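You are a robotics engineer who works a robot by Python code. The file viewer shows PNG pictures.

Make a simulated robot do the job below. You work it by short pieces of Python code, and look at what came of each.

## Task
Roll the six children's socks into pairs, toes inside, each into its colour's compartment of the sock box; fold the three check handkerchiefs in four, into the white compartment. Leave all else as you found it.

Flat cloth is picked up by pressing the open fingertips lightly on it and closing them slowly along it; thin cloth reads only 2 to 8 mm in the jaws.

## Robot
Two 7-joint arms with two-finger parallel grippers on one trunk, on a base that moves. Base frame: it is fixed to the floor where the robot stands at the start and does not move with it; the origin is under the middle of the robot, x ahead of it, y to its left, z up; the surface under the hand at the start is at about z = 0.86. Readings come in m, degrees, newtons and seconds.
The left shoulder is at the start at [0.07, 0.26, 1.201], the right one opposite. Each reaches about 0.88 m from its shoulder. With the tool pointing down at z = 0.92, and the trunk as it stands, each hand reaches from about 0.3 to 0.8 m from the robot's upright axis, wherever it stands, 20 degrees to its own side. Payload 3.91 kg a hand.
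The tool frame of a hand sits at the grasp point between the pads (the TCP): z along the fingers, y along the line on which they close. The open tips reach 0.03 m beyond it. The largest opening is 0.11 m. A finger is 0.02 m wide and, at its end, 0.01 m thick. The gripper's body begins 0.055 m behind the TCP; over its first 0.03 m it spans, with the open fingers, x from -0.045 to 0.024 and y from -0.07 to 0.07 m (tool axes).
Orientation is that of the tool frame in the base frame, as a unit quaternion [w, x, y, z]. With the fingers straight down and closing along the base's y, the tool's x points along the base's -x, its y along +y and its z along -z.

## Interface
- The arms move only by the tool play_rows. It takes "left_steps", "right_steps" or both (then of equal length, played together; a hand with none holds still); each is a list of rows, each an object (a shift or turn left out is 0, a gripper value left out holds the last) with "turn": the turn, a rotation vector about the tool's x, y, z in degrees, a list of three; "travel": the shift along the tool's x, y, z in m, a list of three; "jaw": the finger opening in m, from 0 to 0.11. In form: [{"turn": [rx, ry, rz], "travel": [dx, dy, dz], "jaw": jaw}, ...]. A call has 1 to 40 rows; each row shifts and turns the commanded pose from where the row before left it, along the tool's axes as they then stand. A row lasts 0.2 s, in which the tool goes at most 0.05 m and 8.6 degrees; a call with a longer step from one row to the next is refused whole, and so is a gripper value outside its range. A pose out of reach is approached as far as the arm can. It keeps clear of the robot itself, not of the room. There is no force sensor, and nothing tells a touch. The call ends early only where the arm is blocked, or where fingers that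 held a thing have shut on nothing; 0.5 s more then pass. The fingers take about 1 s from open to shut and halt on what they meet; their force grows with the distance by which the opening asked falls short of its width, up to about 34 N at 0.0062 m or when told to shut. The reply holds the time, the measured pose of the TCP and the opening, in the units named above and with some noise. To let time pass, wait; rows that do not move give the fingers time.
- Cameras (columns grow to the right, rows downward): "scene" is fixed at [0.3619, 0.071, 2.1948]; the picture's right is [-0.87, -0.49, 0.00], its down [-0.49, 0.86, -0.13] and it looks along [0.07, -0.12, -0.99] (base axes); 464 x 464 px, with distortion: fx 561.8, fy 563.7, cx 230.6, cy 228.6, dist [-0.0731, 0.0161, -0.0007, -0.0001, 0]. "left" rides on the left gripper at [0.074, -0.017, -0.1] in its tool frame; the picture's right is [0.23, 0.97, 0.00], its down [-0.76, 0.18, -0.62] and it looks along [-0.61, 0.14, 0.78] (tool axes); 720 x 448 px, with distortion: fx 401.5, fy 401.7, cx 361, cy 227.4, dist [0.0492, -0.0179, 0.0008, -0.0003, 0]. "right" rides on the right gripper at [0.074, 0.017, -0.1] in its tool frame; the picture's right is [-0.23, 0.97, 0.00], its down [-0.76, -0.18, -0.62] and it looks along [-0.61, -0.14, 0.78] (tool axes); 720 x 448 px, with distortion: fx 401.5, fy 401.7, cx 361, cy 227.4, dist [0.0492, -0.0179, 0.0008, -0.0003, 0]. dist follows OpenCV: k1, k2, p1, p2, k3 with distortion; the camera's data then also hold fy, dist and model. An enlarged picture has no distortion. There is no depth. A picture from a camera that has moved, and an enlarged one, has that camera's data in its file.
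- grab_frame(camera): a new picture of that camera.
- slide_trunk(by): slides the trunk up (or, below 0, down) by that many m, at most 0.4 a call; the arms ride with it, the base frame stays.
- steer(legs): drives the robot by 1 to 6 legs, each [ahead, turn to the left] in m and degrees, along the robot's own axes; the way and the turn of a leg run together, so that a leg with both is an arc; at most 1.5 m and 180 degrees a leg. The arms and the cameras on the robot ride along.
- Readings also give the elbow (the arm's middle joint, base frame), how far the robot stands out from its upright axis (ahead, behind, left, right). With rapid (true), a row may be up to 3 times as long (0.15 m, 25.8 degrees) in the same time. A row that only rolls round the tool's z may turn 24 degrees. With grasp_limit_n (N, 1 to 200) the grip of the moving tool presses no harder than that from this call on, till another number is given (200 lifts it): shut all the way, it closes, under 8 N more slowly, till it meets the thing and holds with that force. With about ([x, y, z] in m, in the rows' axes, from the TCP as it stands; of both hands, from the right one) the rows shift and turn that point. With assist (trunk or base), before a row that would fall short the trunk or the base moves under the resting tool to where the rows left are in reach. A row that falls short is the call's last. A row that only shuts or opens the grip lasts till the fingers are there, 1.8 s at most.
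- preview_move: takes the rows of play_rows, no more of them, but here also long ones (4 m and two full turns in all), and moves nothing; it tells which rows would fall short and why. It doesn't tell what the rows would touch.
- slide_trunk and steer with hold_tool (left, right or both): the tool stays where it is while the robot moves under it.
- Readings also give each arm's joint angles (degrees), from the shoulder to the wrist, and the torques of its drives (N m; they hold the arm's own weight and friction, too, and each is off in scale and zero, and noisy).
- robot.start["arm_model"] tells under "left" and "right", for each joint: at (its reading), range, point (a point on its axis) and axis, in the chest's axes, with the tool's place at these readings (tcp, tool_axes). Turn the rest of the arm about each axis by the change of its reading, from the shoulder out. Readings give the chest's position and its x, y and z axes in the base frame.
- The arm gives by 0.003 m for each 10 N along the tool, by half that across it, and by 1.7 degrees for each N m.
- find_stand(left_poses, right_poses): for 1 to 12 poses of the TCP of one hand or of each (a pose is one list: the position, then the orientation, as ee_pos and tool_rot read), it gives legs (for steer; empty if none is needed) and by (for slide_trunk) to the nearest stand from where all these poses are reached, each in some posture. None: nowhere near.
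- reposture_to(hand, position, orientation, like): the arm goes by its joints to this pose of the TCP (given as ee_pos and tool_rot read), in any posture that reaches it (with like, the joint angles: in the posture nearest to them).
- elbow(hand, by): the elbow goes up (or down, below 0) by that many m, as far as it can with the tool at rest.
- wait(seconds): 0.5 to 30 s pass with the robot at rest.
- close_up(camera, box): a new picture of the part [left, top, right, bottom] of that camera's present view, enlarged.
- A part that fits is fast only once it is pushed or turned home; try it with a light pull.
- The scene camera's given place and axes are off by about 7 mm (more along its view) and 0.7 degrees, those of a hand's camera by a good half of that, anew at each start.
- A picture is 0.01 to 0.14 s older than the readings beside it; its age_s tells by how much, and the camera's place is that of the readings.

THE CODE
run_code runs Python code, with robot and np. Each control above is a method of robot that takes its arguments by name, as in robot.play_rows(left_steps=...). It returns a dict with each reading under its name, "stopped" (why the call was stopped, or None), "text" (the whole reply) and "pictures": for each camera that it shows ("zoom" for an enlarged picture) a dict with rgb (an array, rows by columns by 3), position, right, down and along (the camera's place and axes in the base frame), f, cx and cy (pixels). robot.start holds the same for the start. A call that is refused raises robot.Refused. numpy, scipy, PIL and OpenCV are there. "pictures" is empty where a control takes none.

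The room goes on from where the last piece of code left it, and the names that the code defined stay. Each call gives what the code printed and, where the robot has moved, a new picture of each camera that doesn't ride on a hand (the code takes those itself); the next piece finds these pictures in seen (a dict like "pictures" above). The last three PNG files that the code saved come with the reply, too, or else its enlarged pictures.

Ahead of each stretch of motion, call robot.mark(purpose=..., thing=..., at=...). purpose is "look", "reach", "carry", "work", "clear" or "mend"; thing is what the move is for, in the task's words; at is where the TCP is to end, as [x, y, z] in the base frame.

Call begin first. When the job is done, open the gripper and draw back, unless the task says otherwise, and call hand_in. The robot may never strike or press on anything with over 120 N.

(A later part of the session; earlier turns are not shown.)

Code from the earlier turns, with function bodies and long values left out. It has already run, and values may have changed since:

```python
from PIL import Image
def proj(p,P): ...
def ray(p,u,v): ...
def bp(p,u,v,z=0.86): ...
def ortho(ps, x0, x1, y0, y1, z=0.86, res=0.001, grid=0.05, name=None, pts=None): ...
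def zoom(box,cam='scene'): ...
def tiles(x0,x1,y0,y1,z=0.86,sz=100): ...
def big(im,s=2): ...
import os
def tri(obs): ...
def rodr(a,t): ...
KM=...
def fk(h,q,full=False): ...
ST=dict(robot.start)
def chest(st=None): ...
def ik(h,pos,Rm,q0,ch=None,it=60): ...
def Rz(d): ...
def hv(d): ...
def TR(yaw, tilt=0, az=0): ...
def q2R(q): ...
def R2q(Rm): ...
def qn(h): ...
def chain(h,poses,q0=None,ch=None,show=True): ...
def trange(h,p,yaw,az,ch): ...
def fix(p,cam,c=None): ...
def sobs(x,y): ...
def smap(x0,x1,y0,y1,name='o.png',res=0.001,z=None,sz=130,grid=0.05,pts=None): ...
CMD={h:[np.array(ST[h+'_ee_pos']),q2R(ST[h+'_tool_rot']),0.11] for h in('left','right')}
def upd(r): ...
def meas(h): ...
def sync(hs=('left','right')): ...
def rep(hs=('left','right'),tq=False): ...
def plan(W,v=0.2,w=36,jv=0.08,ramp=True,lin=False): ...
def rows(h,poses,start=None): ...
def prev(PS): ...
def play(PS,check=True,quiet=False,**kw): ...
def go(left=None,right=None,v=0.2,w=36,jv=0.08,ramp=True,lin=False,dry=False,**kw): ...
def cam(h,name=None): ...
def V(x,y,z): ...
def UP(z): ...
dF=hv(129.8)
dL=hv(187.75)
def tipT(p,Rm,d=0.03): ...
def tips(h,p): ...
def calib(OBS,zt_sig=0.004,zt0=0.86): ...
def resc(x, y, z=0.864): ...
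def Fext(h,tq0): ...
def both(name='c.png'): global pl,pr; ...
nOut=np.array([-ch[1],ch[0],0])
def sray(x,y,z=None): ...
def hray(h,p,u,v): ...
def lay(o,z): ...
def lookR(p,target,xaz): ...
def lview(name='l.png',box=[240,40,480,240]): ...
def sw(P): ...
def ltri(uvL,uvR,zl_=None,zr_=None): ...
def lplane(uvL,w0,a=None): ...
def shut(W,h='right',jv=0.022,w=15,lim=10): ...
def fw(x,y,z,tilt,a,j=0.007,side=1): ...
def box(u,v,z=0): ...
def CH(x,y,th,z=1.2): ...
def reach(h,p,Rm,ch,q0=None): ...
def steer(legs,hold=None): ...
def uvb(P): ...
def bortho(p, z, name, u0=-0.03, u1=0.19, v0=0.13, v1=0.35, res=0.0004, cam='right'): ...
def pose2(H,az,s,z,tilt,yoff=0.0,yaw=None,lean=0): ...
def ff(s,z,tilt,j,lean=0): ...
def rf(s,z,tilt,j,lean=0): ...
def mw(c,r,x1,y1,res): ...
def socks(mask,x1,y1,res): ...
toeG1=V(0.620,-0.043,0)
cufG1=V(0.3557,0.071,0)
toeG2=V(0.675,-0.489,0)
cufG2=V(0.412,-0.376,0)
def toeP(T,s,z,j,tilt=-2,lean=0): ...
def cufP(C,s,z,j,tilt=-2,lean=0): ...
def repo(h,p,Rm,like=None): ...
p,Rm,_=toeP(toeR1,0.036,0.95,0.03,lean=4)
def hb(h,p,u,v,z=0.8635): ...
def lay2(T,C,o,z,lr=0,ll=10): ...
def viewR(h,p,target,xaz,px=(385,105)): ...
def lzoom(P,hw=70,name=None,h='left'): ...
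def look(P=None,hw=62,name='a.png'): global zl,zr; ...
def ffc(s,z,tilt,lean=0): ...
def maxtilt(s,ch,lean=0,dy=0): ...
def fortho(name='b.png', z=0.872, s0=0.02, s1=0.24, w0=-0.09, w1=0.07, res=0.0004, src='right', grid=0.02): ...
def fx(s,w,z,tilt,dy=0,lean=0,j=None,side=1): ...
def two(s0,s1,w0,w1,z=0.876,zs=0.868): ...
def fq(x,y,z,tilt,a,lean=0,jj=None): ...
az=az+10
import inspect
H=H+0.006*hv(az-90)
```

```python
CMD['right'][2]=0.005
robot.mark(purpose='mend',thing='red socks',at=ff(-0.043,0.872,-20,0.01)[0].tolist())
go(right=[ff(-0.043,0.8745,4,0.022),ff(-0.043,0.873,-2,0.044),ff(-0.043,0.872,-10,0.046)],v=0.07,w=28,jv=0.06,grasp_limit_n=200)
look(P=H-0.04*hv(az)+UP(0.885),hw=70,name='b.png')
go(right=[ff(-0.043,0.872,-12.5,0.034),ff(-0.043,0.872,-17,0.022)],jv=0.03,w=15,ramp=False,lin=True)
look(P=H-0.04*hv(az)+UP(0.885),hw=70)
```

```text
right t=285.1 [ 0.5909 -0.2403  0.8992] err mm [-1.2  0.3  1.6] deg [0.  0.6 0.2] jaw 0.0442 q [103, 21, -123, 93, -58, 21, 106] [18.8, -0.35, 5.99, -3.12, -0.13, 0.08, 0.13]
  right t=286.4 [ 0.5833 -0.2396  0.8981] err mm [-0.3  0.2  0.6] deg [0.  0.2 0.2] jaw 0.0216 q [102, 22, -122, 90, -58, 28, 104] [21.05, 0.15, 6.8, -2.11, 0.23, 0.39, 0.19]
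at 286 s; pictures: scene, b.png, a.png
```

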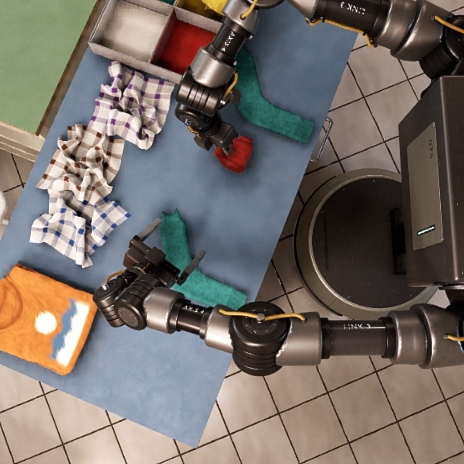

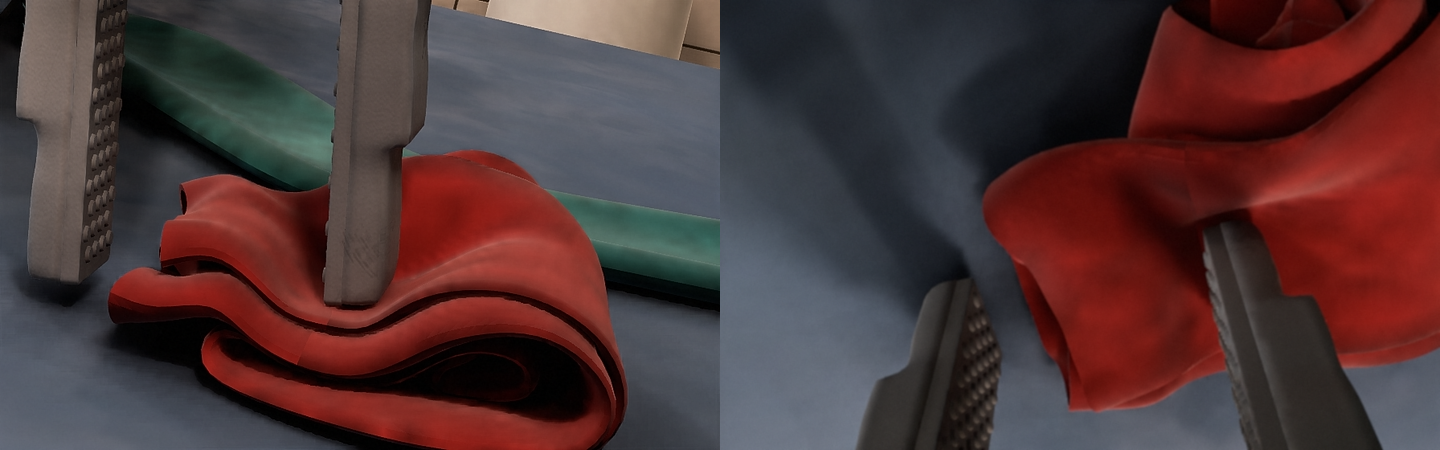

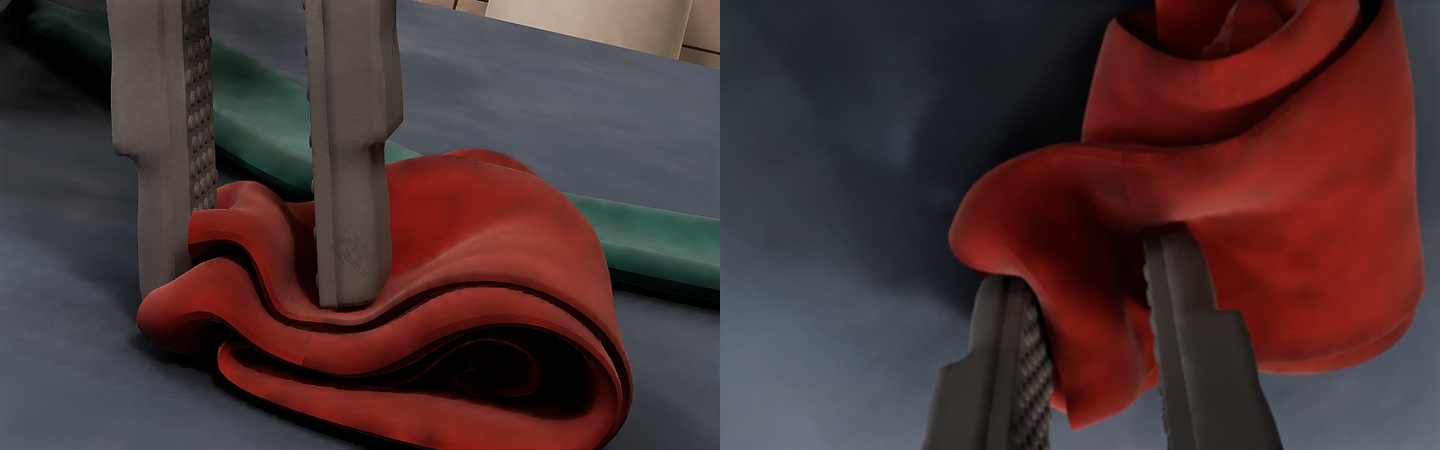

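```python
s_r=-0.043-0.022*np.cos(np.radians(17))
robot.mark(purpose='mend',thing='red socks',at=ff(-0.028,0.877,-20,0.038)[0].tolist())
go(right=[rf(s_r,0.869,-30,0.026),rf(s_r,0.870,-36,0.036),rf(s_r,0.869,-30,0.043),rf(s_r,0.866,-18,0.039)],v=0.05,w=30,jv=0.04)
look(P=H-0.03*hv(az)+UP(0.882),hw=70)
```

```text
right t=288.6 [ 0.5754 -0.2388  0.9012] err mm [-0.7  0.4  0.6] deg [-0.   0.2  0.2] jaw 0.0384 q [102, 22, -122, 91, -58, 28, 104] [20.64, 0.04, 7.13, -2.01, 0.15, 0.44, 0.22]
at 289 s; pictures: scene, a.png
```

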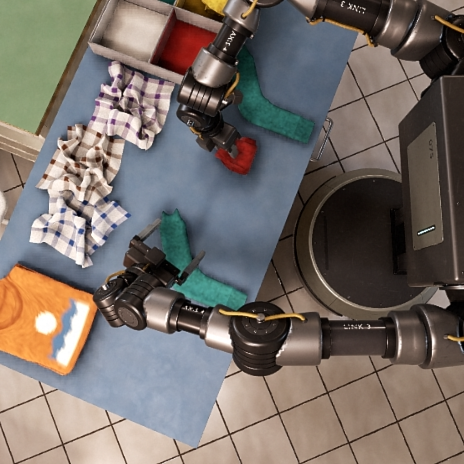

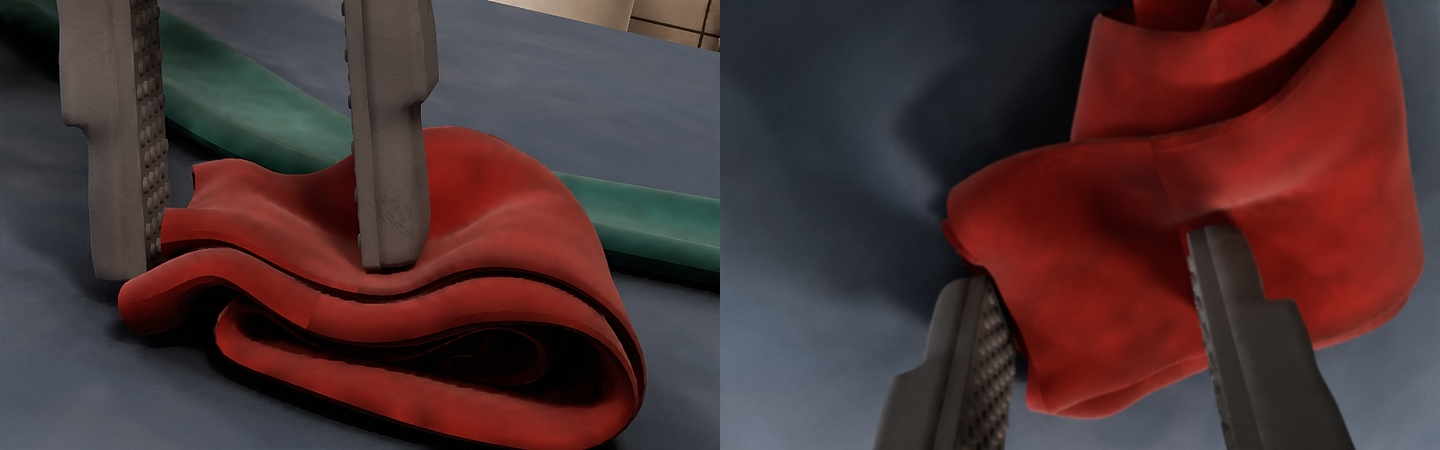

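```python
two(-0.10,0.05,-0.07,0.07,0.872,0.872)
```

```text
[ 0.52151912 -0.2344037   0.        ] 175
at 289 s; pictures: b.png
```

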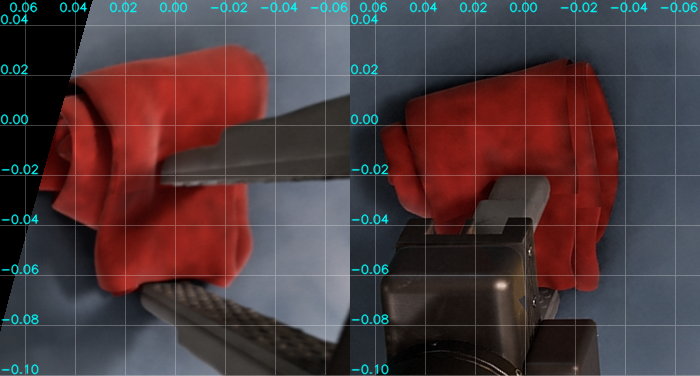

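```python
s_r=-0.066
robot.mark(purpose='mend',thing='red socks',at=ff(-0.009,0.877,-8,0.015)[0].tolist())
go(right=[rf(s_r,0.877,-30,0.044),rf(s_r,0.877,-24,0.062),rf(s_r,0.8655,-12,0.058)],v=0.05,w=30,jv=0.05,quiet=True)
look(P=H-0.02*hv(az)+UP(0.882),hw=70,name='b.png')
go(right=[ff(-0.009,0.877,-16,0.042),ff(-0.009,0.877,-20,0.028)],jv=0.03,w=15,ramp=False,lin=True)
look(P=H-0.02*hv(az)+UP(0.882),hw=70)
```

```text
right t=292.1 [ 0.5536 -0.2366  0.9016] err mm [-0.2  0.6  1.2] deg [-0.1 -0.   0.2] jaw 0.0269 q [100, 22, -119, 94, -59, 27, 107] [19.03, -0.53, 7.17, -1.72, 0.31, 0.45, 0.1]
at 292 s; pictures: scene, b.png, a.png
```

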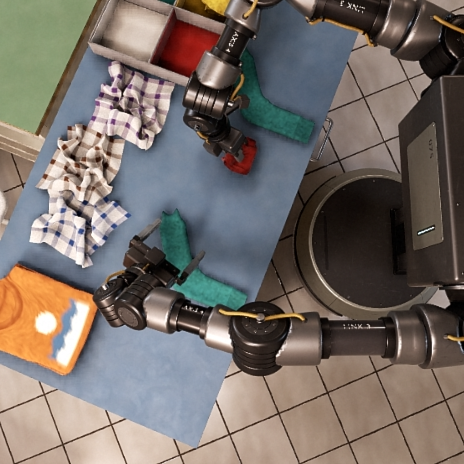

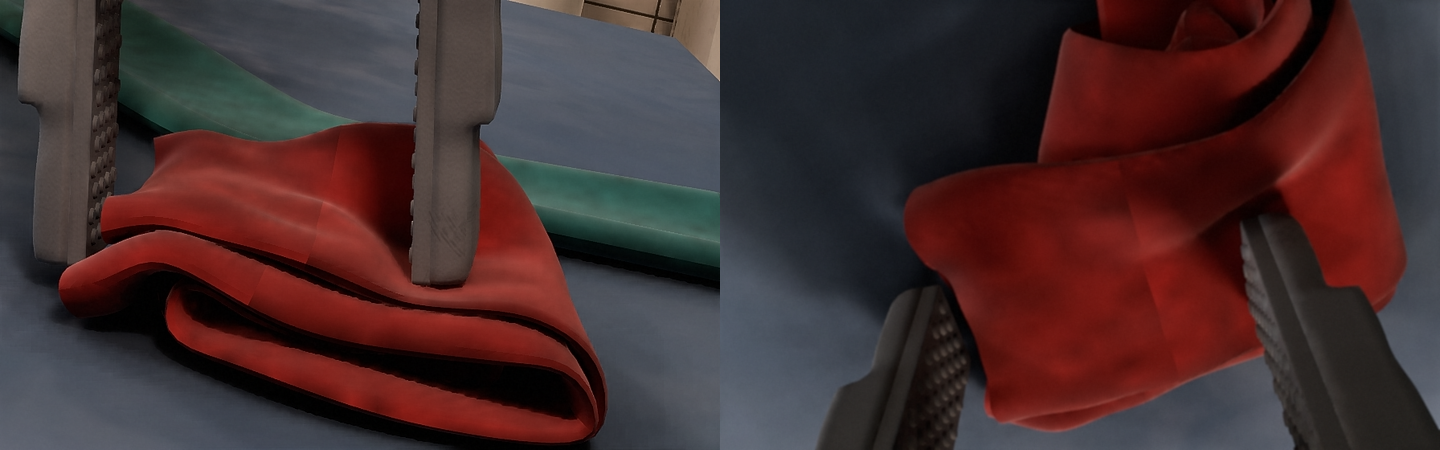

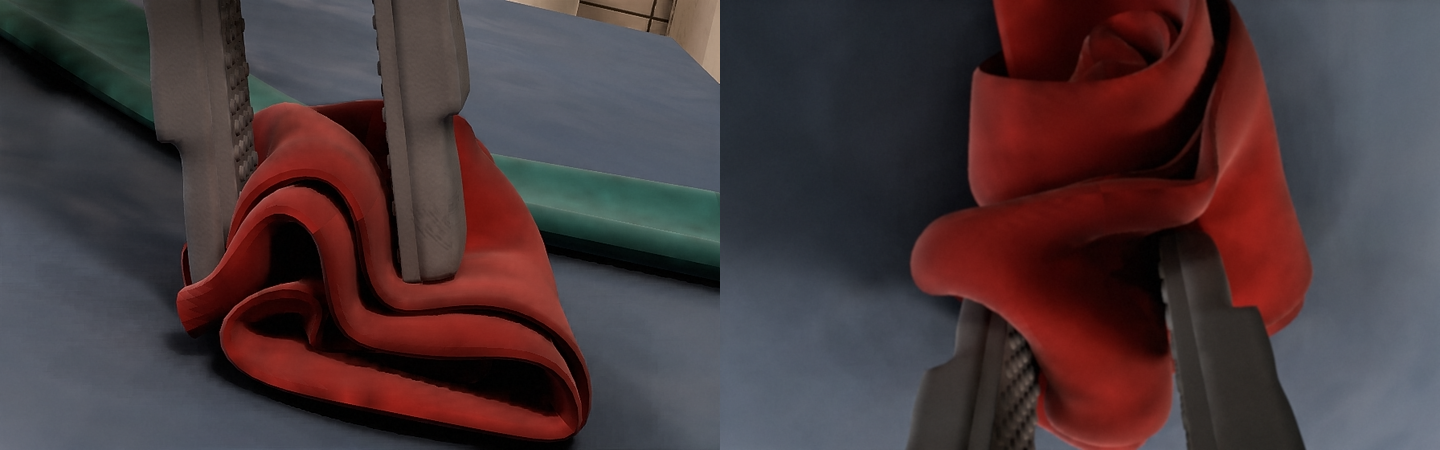

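```python
shut([ff(-0.009,0.8765,-22,0.019)],lim=8)
look(P=H-0.015*hv(az)+UP(0.885),hw=62)
```

```text
right t=293.9 [ 0.5496 -0.2361  0.9022] err mm [-0.9  0.8  1.4] deg [ 0.2  0.  -0.1] jaw 0.0143 q [100, 23, -119, 94, -58, 29, 107] [17.74, 0.8, 5.78, -0.96, 0.21, 0.29, 0.06]
at 296 s; pictures: scene, a.png
```

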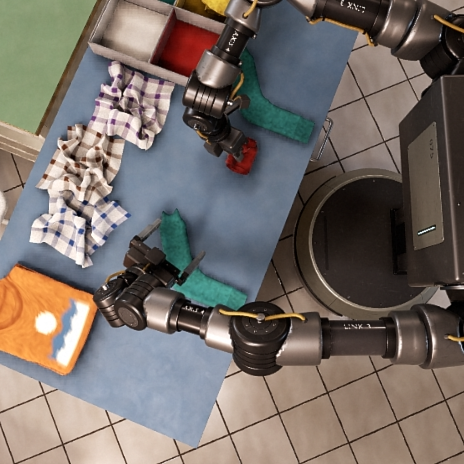

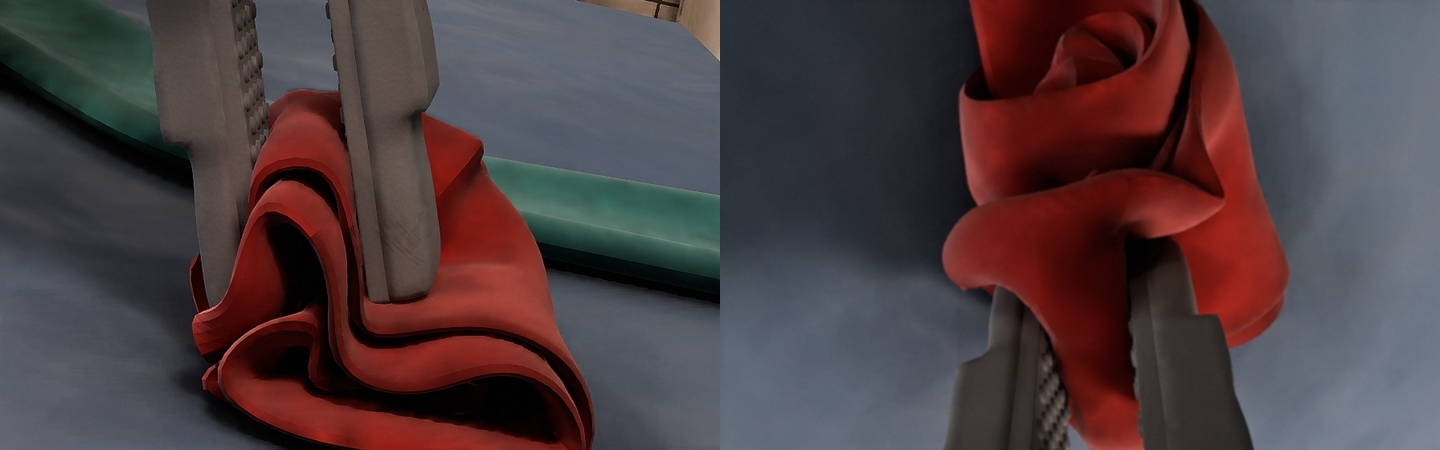

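```python
j=0.0143
Hb=box(0.078,0.085,0)
robot.mark(purpose='carry',thing='red socks',at=(Hb+UP(0.91)).tolist())
go(right=[ffc(-0.009,0.895,-18),ffc(-0.02,0.935,-12)],v=0.09,w=25)
look(P=H-0.022*hv(az)+UP(0.915),hw=75)
```

```text
right t=297.6 [ 0.5537 -0.2366  0.9631] err mm [-0.9  0.7  0.2] deg [-0.3  0.3 -0.1] jaw 0.0106 q [109, 22, -118, 101, -62, 25, 114] [20.19, 0.36, 7.61, -3.19, 0.21, 0.43, 0.18]
at 298 s; pictures: scene, a.png
```

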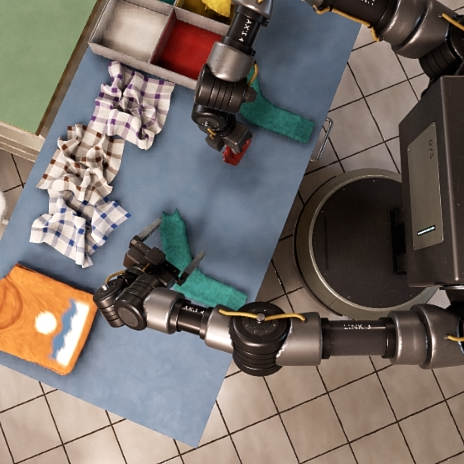

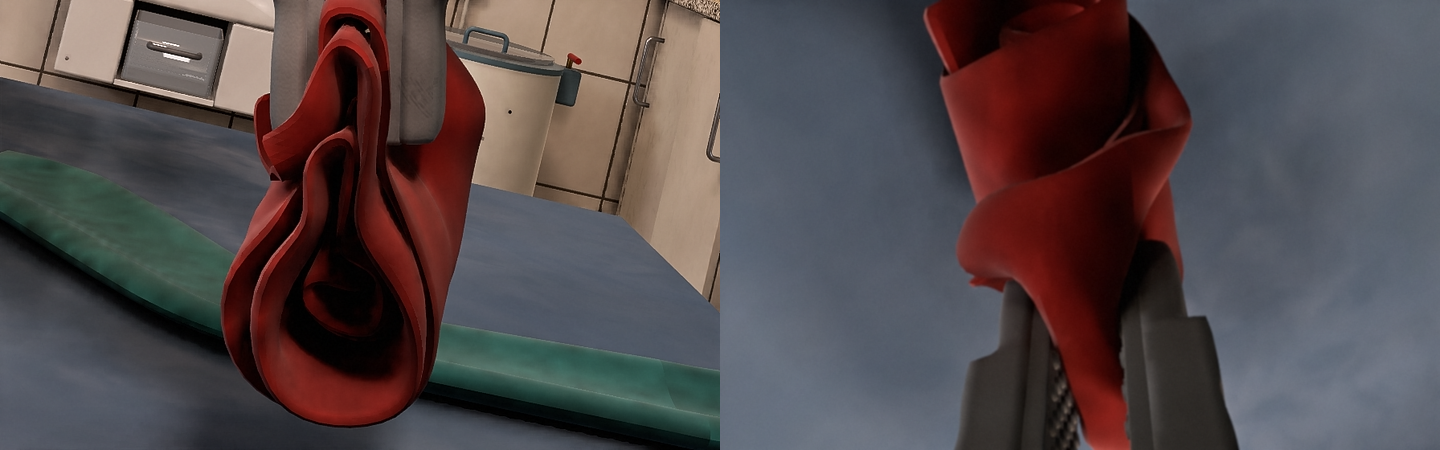

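```python
j=0.0106
p1=ffc(-0.05,0.975,-6)
H0_,az0_=H.copy(),az
H=box(0.078,0.077,0);H[2]=0;az=187.7
W=[p1,ffc(0.075,0.99,-2),ffc(0.034,0.975,-2),ffc(0.028,0.925,-4)]
W2=[ffc(0.020,0.908,-8),ffc(0.004,0.894,-12),ffc(-0.008,0.883,-15)]
go(right=W+W2,v=0.14,w=30,dry=True)
go(right=W,v=0.14,w=30)
look(P=H+UP(0.89),hw=75)
```

```text
17 every row is in reach
  right t=301.3 [ 0.7389 -0.4073  0.9543] err mm [-0.3  1.3 -0.3] deg [ 0.1  0.1 -0. ] jaw 0.0104 q [111, 38, -131, 81, -67, 25, 63] [20.58, -3.84, 6.43, -3.31, 0.07, 0.16, 0.08]
at 301 s; pictures: scene, a.png
```

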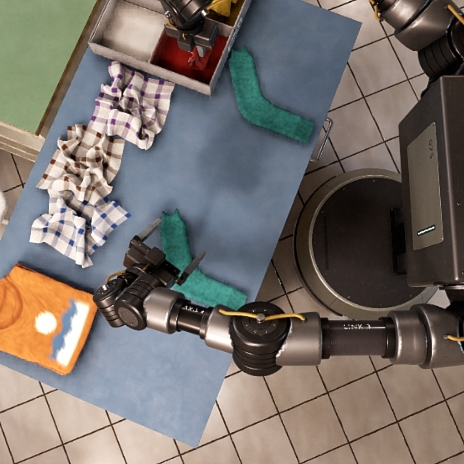

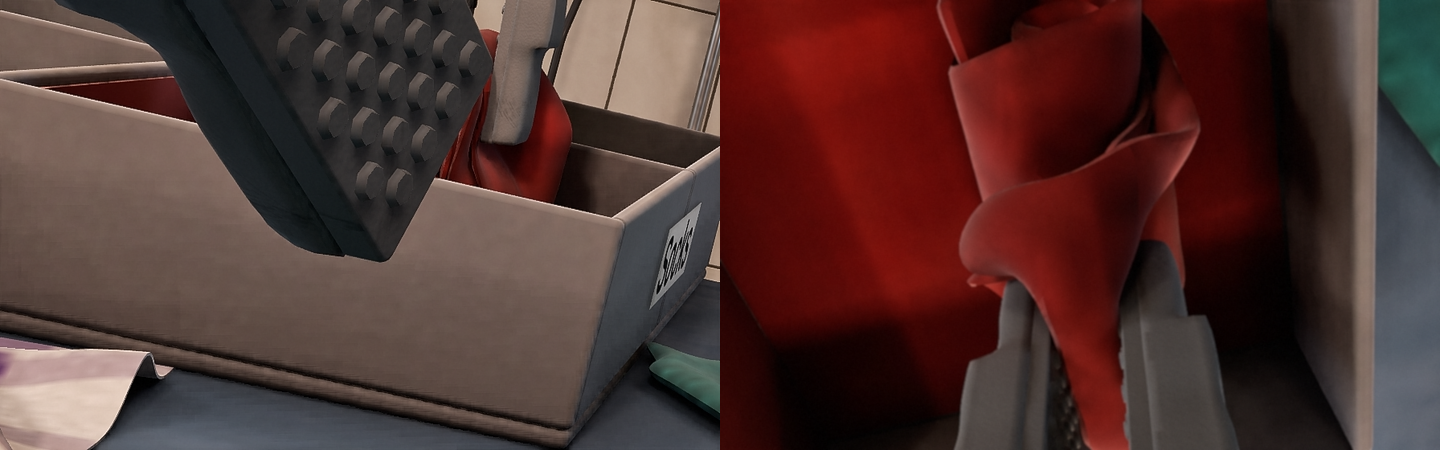

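```python
go(right=[ffc(0.022,0.908,-8),ffc(0.008,0.895,-13),ffc(-0.008,0.885,-18)],v=0.06,w=25,quiet=True)
look(P=H+UP(0.89),hw=75,name='b.png')
CMD['right'][2]=0.0106
robot.mark(purpose='clear',thing='red socks',at=ff(-0.012,0.95,-4,0.04)[0].tolist())
go(right=[ff(-0.010,0.886,-14,0.024),ff(-0.013,0.892,-9,0.038),ff(-0.014,0.915,-5,0.042),ff(-0.005,0.965,-2,0.042)],v=0.08,w=25,jv=0.05,grasp_limit_n=200)
look(P=H+UP(0.89),hw=75)
p=cam('right');bortho(p,0.885,'c.png',-0.02,0.33,-0.02,0.33)
```

```text
PREVIEW 7 right hand would fall short: row 7 (row 7: joint 3 at its end (1 is at the shoulder); short by 0.005 m and 1.0 degrees; the last pose is in reach with the trunk moved by 0.05 m; with assist the robot looks for a place from which the rows are in reach)
Traceback (most recent call last):
  File "code131", line 1, in <module>
    go(right=[ffc(0.022,0.908,-8),ffc(0.008,0.895,-13),ffc(-0.008,0.885,-18)],v=0.06,w=25,quiet=True)
    ~~^^^^^^^^^^^^^^^^^^^^^^^^^^^^^^^^^^^^^^^^^^^^^^^^^^^^^^^^^^^^^^^^^^^^^^^^^^^^^^^^^^^^^^^^^^^^^^^
  File "code8", line 71, in go
    return play(PS,**kw)
  File "code8", line 57, in play
    if 'fall short' in t: print('PREVIEW',n,t);raise RuntimeError('short')
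                                               ^^^^^^^^^^^^^^^^^^^^^^^^^^^
RuntimeError: short
at 301 s; pictures: scene
```

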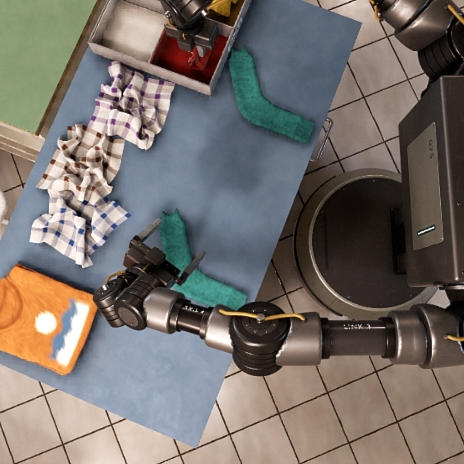

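```python
go(right=[ffc(0.022,0.908,-6),ffc(0.008,0.895,-8),ffc(-0.008,0.885,-10)],v=0.06,w=25,quiet=True)
look(P=H+UP(0.89),hw=75,name='b.png')
CMD['right'][2]=0.0106
robot.mark(purpose='clear',thing='red socks',at=ff(-0.012,0.95,-4,0.04)[0].tolist())
go(right=[ff(-0.010,0.886,-7,0.024),ff(-0.013,0.892,-4,0.038),ff(-0.014,0.915,-2,0.042),ff(-0.005,0.965,0,0.042)],v=0.08,w=25,jv=0.05,grasp_limit_n=200)
look(P=H+UP(0.89),hw=75)
p=cam('right');bortho(p,0.885,'c.png',-0.02,0.33,-0.02,0.33)
```

```text
right t=307.5 [ 0.7855 -0.4018  0.9944] err mm [ 0.1  0.6 -0.6] deg [-0.   0.2  0.2] jaw 0.0423 q [111, 34, -128, 68, -73, 26, 54] [21.38, -3.01, 5.78, -4.4, 0.1, 0.28, 0.16]
at 307 s; pictures: scene, b.png, a.png, c.png
```

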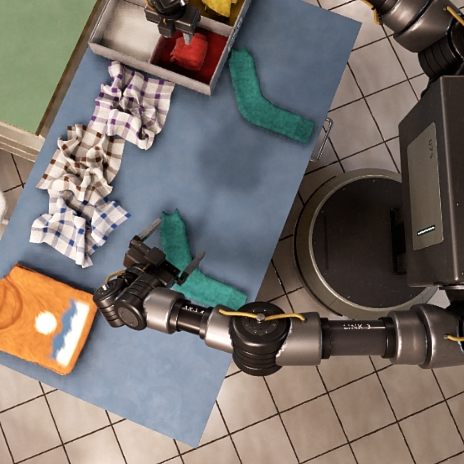

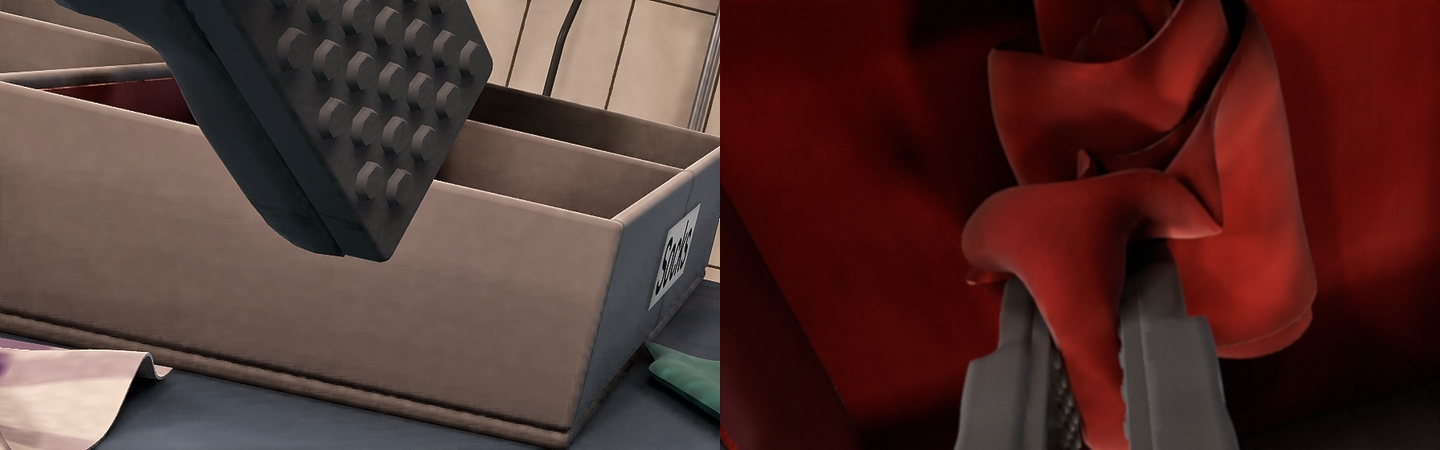

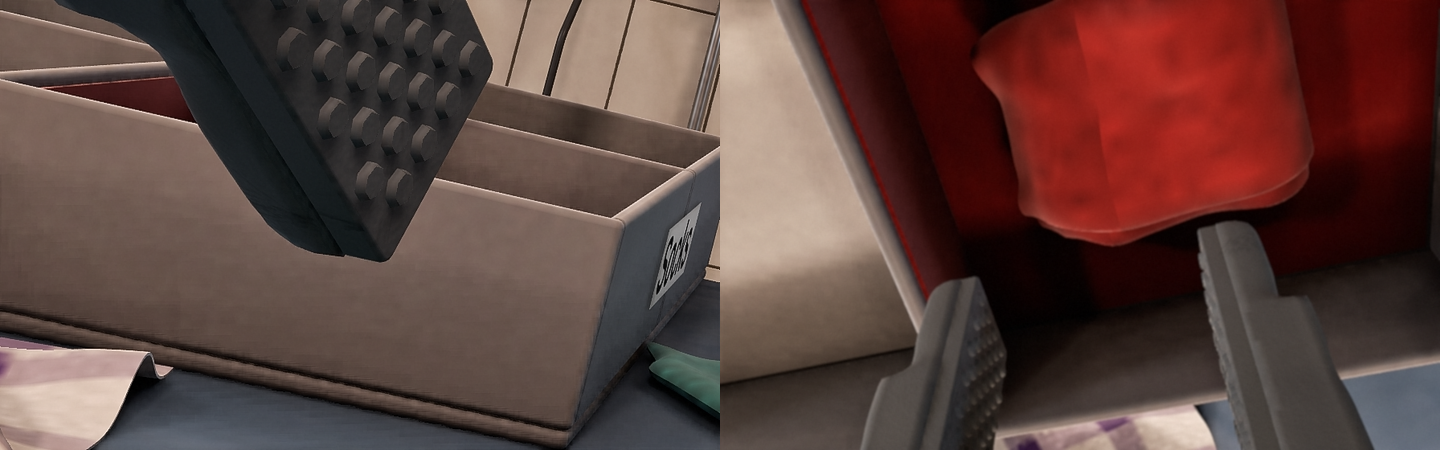

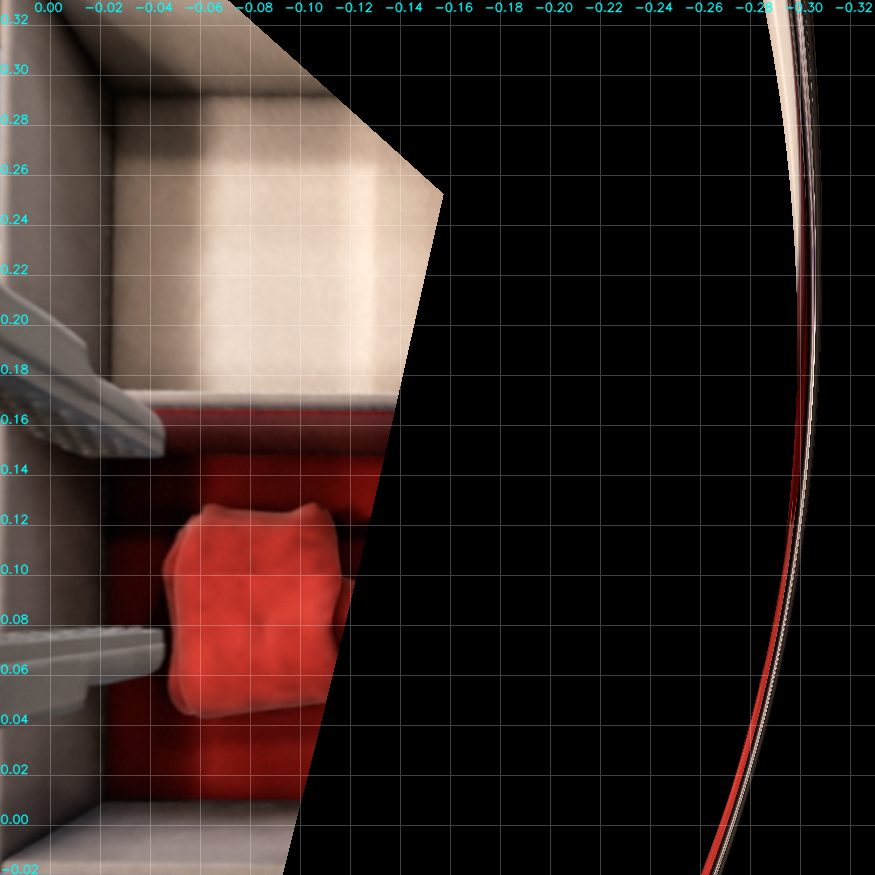

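```python
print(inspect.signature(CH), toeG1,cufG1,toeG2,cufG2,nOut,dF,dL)
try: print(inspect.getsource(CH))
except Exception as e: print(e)
print(KM['right']['rg'].tolist(),KM['left']['rg'].tolist())
print(ST['robot x, y, heading'],ST['chest position'])
print({k:v for k,v in ST.items() if 'joint' in k})
smap(0.33,0.75,-0.56,0.14,res=0.0008,sz=110)
```

```text
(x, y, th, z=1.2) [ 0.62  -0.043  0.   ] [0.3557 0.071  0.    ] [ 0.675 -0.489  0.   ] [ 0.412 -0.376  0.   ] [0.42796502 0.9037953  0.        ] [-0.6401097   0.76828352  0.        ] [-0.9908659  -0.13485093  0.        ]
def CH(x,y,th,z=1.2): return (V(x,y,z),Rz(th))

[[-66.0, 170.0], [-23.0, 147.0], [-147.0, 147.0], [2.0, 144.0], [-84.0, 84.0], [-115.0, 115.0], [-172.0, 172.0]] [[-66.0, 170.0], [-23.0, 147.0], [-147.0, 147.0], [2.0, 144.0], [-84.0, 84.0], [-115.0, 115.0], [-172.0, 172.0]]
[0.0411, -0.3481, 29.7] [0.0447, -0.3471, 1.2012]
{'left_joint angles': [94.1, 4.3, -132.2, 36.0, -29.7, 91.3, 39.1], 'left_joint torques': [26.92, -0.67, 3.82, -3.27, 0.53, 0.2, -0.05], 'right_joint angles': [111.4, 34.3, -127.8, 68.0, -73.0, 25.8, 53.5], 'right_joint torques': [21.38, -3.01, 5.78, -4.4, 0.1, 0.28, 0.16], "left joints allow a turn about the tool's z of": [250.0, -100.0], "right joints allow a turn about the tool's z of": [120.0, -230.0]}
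at 307 s; pictures: o.png
```

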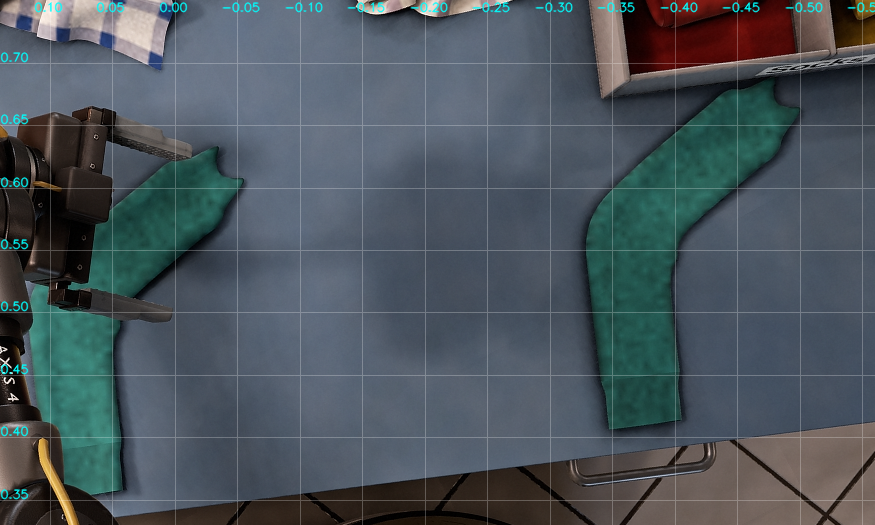

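```python
qL=[100,10,-120,90,-62,10,40];qR=[104,20,-120,80,-62,20,120]
for th in (20,29.7,38):
    ch=CH(0.0447,-0.3471,th);print('heading',th)
    for ln in (0,8,14,20):
        print(' R toeG1',ln,reach('right',*toeP(toeG1,0.036,0.862,0.03,lean=ln)[:2],ch,qR),' L cufG1',reach('left',*cufP(cufG1,0.026,0.862,0.03,lean=0)[:2],ch,qL))
    for ln in (0,10,18,26):
        a,b=lay2(toeG2,cufG2,0,0.874,0,ln)
        print(' L cufG2',ln,reach('left',*a,ch,qL),' R toeG2',reach('right',*b,ch,qR))
print(toeP(toeG1,0.036,0.862,0.03,lean=14)[1].round(2),cufP(cufG1,0.026,0.862,0.03,lean=14)[1].round(2))
```

```text
heading 20
 R toeG1 0 NO [100, -21, -144, 47, -33, 41, 161]  L cufG1 ok [101, 42, -118, 121, -68, -5, 65]
 R toeG1 8 NO [91, -21, -118, 36, -66, 21, 134]  L cufG1 ok [101, 42, -118, 121, -68, -5, 65]
 R toeG1 14 ok [89, -21, -109, 36, -66, 7, 132]  L cufG1 ok [101, 42, -118, 121, -68, -5, 65]
 R toeG1 20 ok [85, -15, -94, 47, -68, -13, 131]  L cufG1 ok [101, 42, -118, 121, -68, -5, 65]
 L cufG2 0 NO [89, -21, -95, 89, -82, -3, 98]  R toeG2 ok [101, 40, -117, 98, -69, 8, 127]
 L cufG2 10 ok [95, -18, -103, 96, -66, -1, 101]  R toeG2 ok [101, 40, -117, 98, -69, 8, 127]
 L cufG2 18 ok [92, -12, -101, 101, -61, -5, 99]  R toeG2 ok [101, 40, -117, 98, -69, 8, 127]
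 L cufG2 26 ok [88, -6, -100, 105, -55, -9, 94]  R toeG2 ok [101, 40, -117, 98, -69, 8, 127]
heading 29.7
 R toeG1 0 ok [92, -19, -132, 29, -66, 39, 136]  L cufG1 ok [101, 28, -117, 111, -65, 0, 59]
 R toeG1 8 ok [91, -8, -107, 48, -71, 8, 138]  L cufG1 ok [101, 28, -117, 111, -65, 0, 59]
 R toeG1 14 ok [89, -3, -101, 59, -70, -5, 142]  L cufG1 ok [101, 28, -117, 111, -65, 0, 59]
 R toeG1 20 ok [87, 1, -97, 67, -70, -16, 145]  L cufG1 ok [101, 28, -117, 111, -65, 0, 59]
 L cufG2 0 NO [84, -21, -91, 88, -82, -6, 87]  R toeG2 ok [103, 56, -117, 108, -71, 4, 130]
 L cufG2 10 NO [91, -21, -99, 91, -68, 0, 89]  R toeG2 ok [103, 56, -117, 108, -71, 4, 130]
 L cufG2 18 ok [88, -21, -98, 90, -65, -3, 88]  R toeG2 ok [103, 56, -117, 108, -71, 4, 130]
 L cufG2 26 ok [87, -15, -100, 95, -55, -4, 86]  R toeG2 ok [103, 56, -117, 108, -71, 4, 130]
heading 38
 R toeG1 0 ok [93, 1, -113, 52, -72, 18, 142]  L cufG1 ok [100, 17, -116, 102, -64, 3, 54]
 R toeG1 8 ok [92, 7, -105, 66, -71, 2, 148]  L cufG1 ok [100, 17, -116, 102, -64, 3, 54]
 R toeG1 14 ok [90, 11, -101, 74, -71, -8, 152]  L cufG1 ok [100, 17, -116, 102, -64, 3, 54]
 R toeG1 20 ok [88, 13, -98, 81, -71, -18, 154]  L cufG1 ok [100, 17, -116, 102, -64, 3, 54]
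 L cufG2 0 NO [81, -21, -90, 89, -82, -7, 79]  R toeG2 ok [106, 70, -118, 115, -75, 1, 131]
 L cufG2 10 NO [88, -21, -99, 91, -65, 1, 81]  R toeG2 ok [106, 70, -118, 115, -75, 1, 131]
 L cufG2 18 NO [87, -21, -99, 90, -60, 0, 80]  R toeG2 ok [106, 70, -118, 115, -75, 1, 131]
 L cufG2 26 NO [82, -21, -95, 88, -61, -3, 76]  R toeG2 ok [106, 70, -118, 115, -75, 1, 131]
[[-0.75 -0.64  0.16]
 [-0.61  0.77  0.18]
 [-0.24  0.03 -0.97]] [[-0.12  0.99  0.07]
 [ 0.96  0.13 -0.24]
 [-0.24  0.03 -0.97]]
at 307 s; pictures: none, as the robot has not moved
```

```python
for ln in (8,12,15,18):
    Rr=toeP(toeG1,0.036,0.93,0.03,lean=ln)
    WR=[(V(0.70,-0.25,1.03),TR(70,8,220),0.03),Rr,toeP(toeG1,0.036,0.862,0.03,lean=ln)]
    WL=[(V(0.46,0.08,1.0),TR(-82,15,90),0.05),cufP(cufG1,0.026,0.93,0.03),cufP(cufG1,0.026,0.862,0.03)]
    print(ln,end=' ');go(left=WL,right=WR,v=0.22,w=40,dry=True)
```

```text
8 14 every row is in reach
12 14 every row is in reach
15 14 every row is in reach
18 14 every row is in reach
at 307 s; pictures: scene
```

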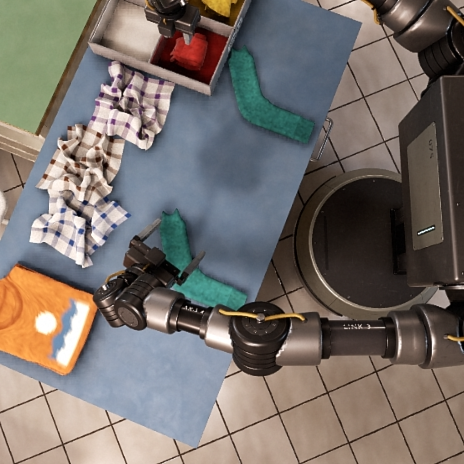

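```python
robot.mark(purpose='reach',thing='green sock',at=toeP(toeG1,0.036,0.862,0.03,lean=8)[0].tolist())
WR=[(V(0.70,-0.25,1.03),TR(70,8,220),0.034),toeP(toeG1,0.036,0.93,0.032,lean=8),toeP(toeG1,0.036,0.895,0.032,lean=8)]
WL=[(V(0.46,0.08,1.0),TR(-82,15,90),0.05),cufP(cufG1,0.026,0.93,0.032),cufP(cufG1,0.026,0.895,0.032)]
go(left=WL,right=WR,v=0.22,w=40)
H=toeG1.copy();az=129.8;fortho('b.png',z=0.865,s0=-0.04,s1=0.10,w0=-0.06,w1=0.06)
H=cufG1.copy();az=7.75;fortho('c.png',z=0.865,s0=-0.04,s1=0.10,w0=-0.06,w1=0.06,src='left')
Image.fromarray(np.hstack([np.array(Image.open('b.png')),np.array(Image.open('c.png'))])).save('b.png');os.remove('c.png')
```

```text
left t=310.9 [0.3634 0.0721 0.9242] err mm [-1.2 -0.1 -0.2] deg [-0.1 -0.  -0. ] jaw 0.0319 q [110, 26, -126, 114, -58, 5, 62] [19.96, -2.15, 5.86, -0.78, -0.03, -0.38, -0.07]
  right t=310.9 [ 0.6036 -0.0309  0.9238] err mm [-1.   0.2 -0.3] deg [-0.  -0.   0.1] jaw 0.0314 q [97, -8, -114, 53, -67, 15, 144] [23.09, 2.93, 6.01, -3.56, 0.44, 0.04, 0.15]
at 311 s; pictures: scene, b.png
```

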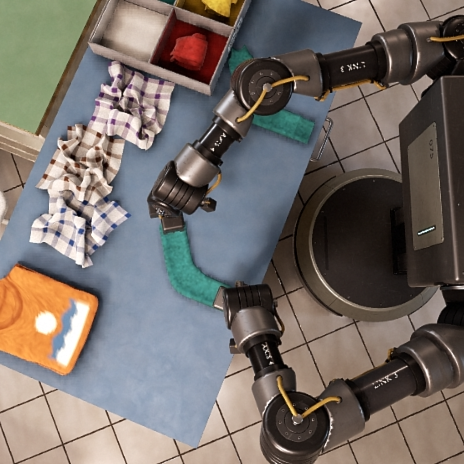

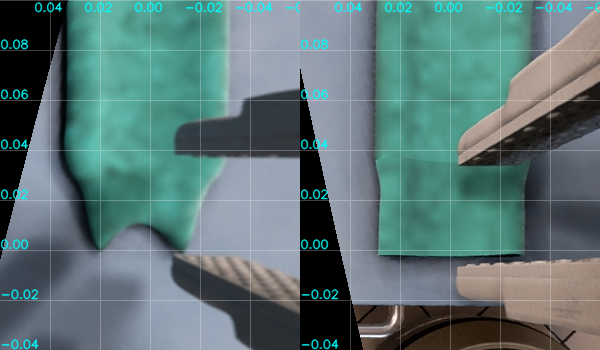

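```python
T1=toeG1+0.002*hv(219.8);C1=cufG1-0.001*hv(7.75)
go(left=[cufP(C1,0.026,0.872,0.032),cufP(C1,0.026,0.8615,0.032)],right=[toeP(T1,0.036,0.872,0.032,lean=8),toeP(T1,0.036,0.8625,0.032,lean=8)],v=0.06)
go(left=[cufP(C1,0.026,0.8615,0.012)],right=[toeP(T1,0.036,0.8625,0.012,lean=8)],jv=0.022,ramp=False,lin=True,quiet=True,grasp_limit_n=10)
go(left=[(None,None,0.0)],right=[(None,None,0.0)],ramp=False,jv=0.2)
zl=zoom([200,20,520,260],'left');zr=zoom([200,20,520,260],'right');Image.fromarray(np.hstack([zl['rgb'][:450],zr['rgb'][:450]])).save('a.png')
```

```text
left t=312.2 [0.363  0.0718 0.8919] err mm [-0.6 -0.3  1. ] deg [-0.1 -0.1 -0. ] jaw 0.0322 q [105, 26, -124, 112, -59, 1, 61] [19.59, -1.25, 5.43, 0.48, 0.17, -0.39, 0.03]
  right t=312.2 [ 0.6031 -0.0318  0.893 ] err mm [-0.   0.6  1.4] deg [-0.1 -0.1  0.1] jaw 0.0314 q [94, -8, -115, 52, -65, 13, 144] [21.35, 0.49, 4.02, -2.47, 0.36, 0.3, 0.12]
  left t=315.0 [0.3728 0.0736 0.8923] err mm [-0.7  0.2  1. ] deg [-0.3 -0.1  0.3] jaw 0.0031 q [105, 26, -124, 110, -59, 2, 60] [19.9, -1.31, 5.38, -0.28, 0.08, -0.44, -0.03]
  right t=315.0 [ 0.5962 -0.0244  0.893 ] err mm [-0.5  0.3  1. ] deg [ 0.3 -0.1 -0. ] jaw 0.0034 q [94, -9, -115, 51, -65, 13, 144] [22.08, 1.33, 5.03, -3.03, 0.12, 0.16, 0.27]
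at 316 s; pictures: scene, a.png
```

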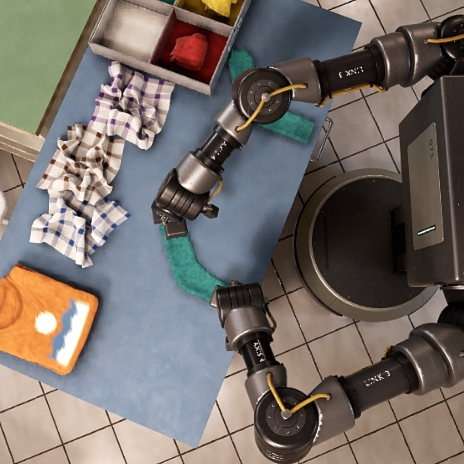

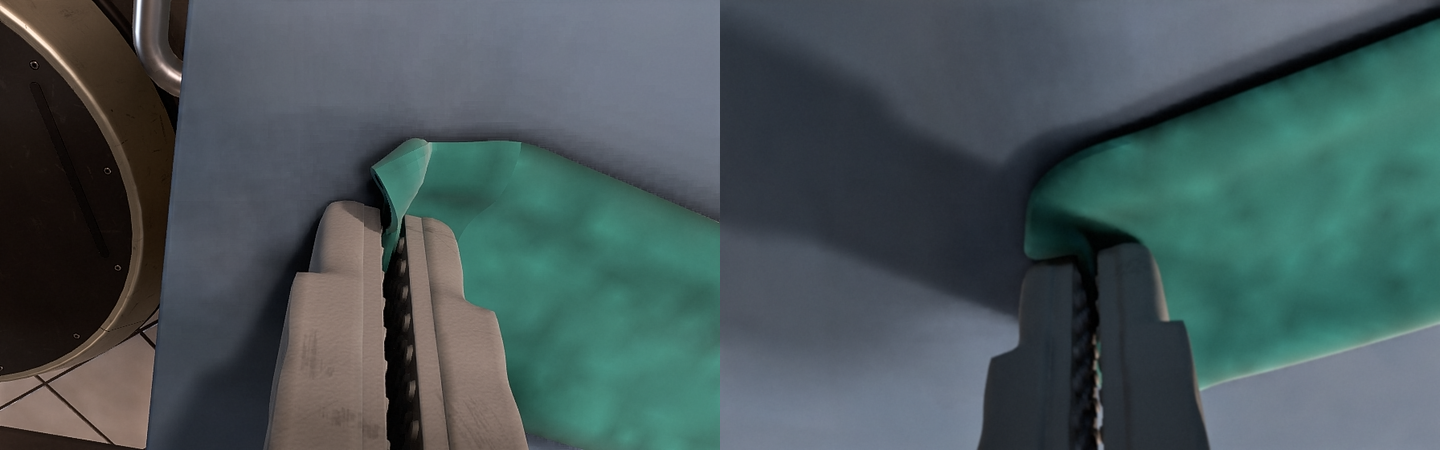

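```python
def lay3(T,C,ot,oc,z,lr=0,ll=22): return cufP(C+oc*nOut,0.026,z,0.003,lean=ll)[:2],toeP(T+ot*nOut,0.036,z,0.003,lean=lr)[:2]
T2=toeG2+0.002*hv(219.8);C2=cufG2-0.001*hv(7.75)
Tm=(T1+T2)/2;Cm=(C1+C2)/2
seq=[lay3(T1,C1,0.004,0.004,0.90,10,0),lay3(T1*0.9+T2*0.1,C1*0.9+C2*0.1,0.02,0.02,0.975,10,2),lay3(Tm,Cm,0.03,0.04,0.995,6,10),lay3(T2,C2,0.028,0.045,0.975,5,20)]
fin=[lay3(T2,C2,0.026,0.044,0.927,5,22),lay3(T2,C2,0.012,0.020,0.895,3,22),lay3(T2,C2,0,0,0.875,2,22)]
robot.mark(purpose='carry',thing='green sock',at=fin[-1][1][0].tolist())
go(left=[a for a,b in seq+fin],right=[b for a,b in seq+fin],v=0.18,dry=True)
go(left=[a for a,b in seq],right=[b for a,b in seq],v=0.18)
both()
```

```text
19 every row is in reach
  left t=319.4 [ 0.4516 -0.3222  1.003 ] err mm [-0.6 -0.1 -0.1] deg [-0.1 -0.2  0. ] jaw 0.0028 q [108, -14, -100, 97, -53, 12, 94] [17.92, 3.5, 7.48, -1.11, 0.8, -0.5, -0.1]
  right t=319.4 [ 0.6624 -0.4403  1.0042] err mm [ 0.4  0.6 -0.6] deg [ 0.  -0.2  0.1] jaw 0.0031 q [120, 54, -122, 112, -72, 11, 135] [15.19, -5.25, 8.65, -3.07, 0.25, 0.03, 0.26]
at 320 s; pictures: scene, c.png
```

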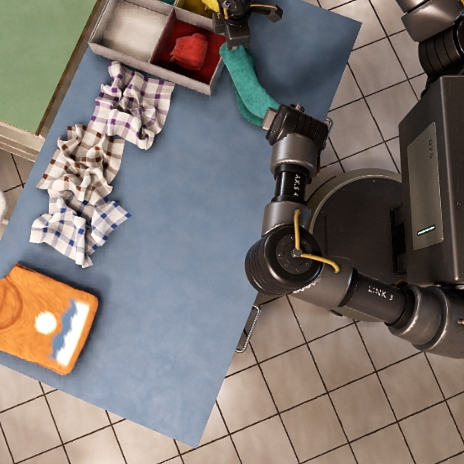

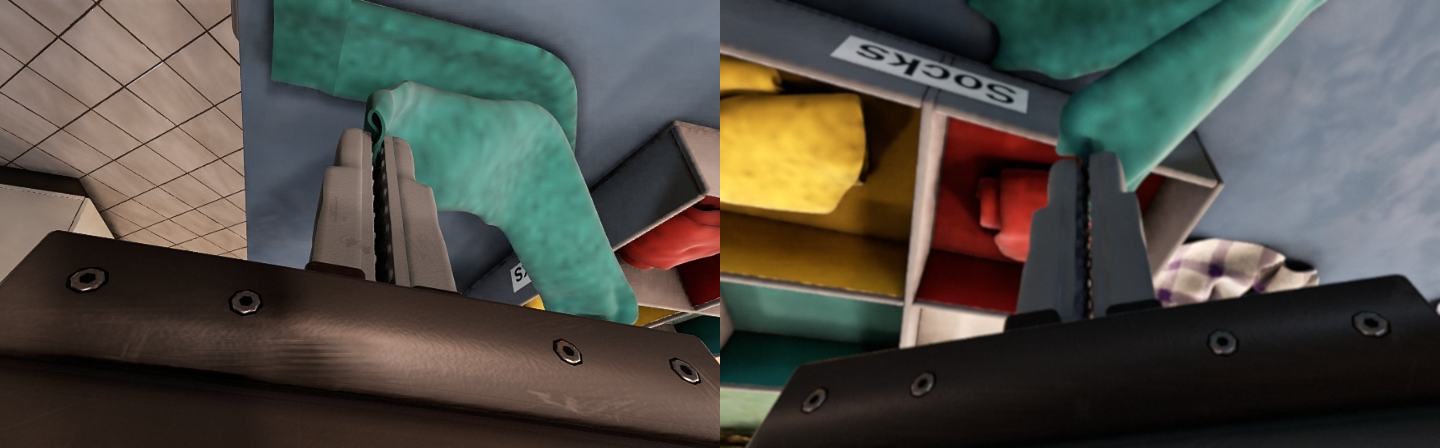

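```python
z1=zoom([0,40,200,240],'right');z2=zoom([210,130,370,290],'right')
Image.fromarray(np.hstack([z1['rgb'][::-1,::-1][:700],z2['rgb'][::-1,::-1][:700]])).save('d.png')
go(left=[a for a,b in fin[:2]],right=[b for a,b in fin[:2]],v=0.09)
both()
smap(0.38,0.72,-0.53,-0.27,res=0.0005,sz=90,grid=0.02)
```

```text
left t=322.1 [ 0.4413 -0.344   0.923 ] err mm [-0.1 -0.2  0.3] deg [-0.  0. -0.] jaw 0.0028 q [98, -17, -106, 96, -48, 3, 92] [18.1, 1.42, 7.56, -0.35, 0.74, -0.43, -0.03]
  right t=322.1 [ 0.6567 -0.4536  0.9248] err mm [ 0.7  1.1 -0.1] deg [0.2 0.  0.1] jaw 0.0031 q [111, 55, -125, 110, -65, 5, 133] [15.32, -3.39, 8.24, -1.34, 0.16, 0.22, 0.23]
at 322 s; pictures: scene, d.png, c.png, o.png
```

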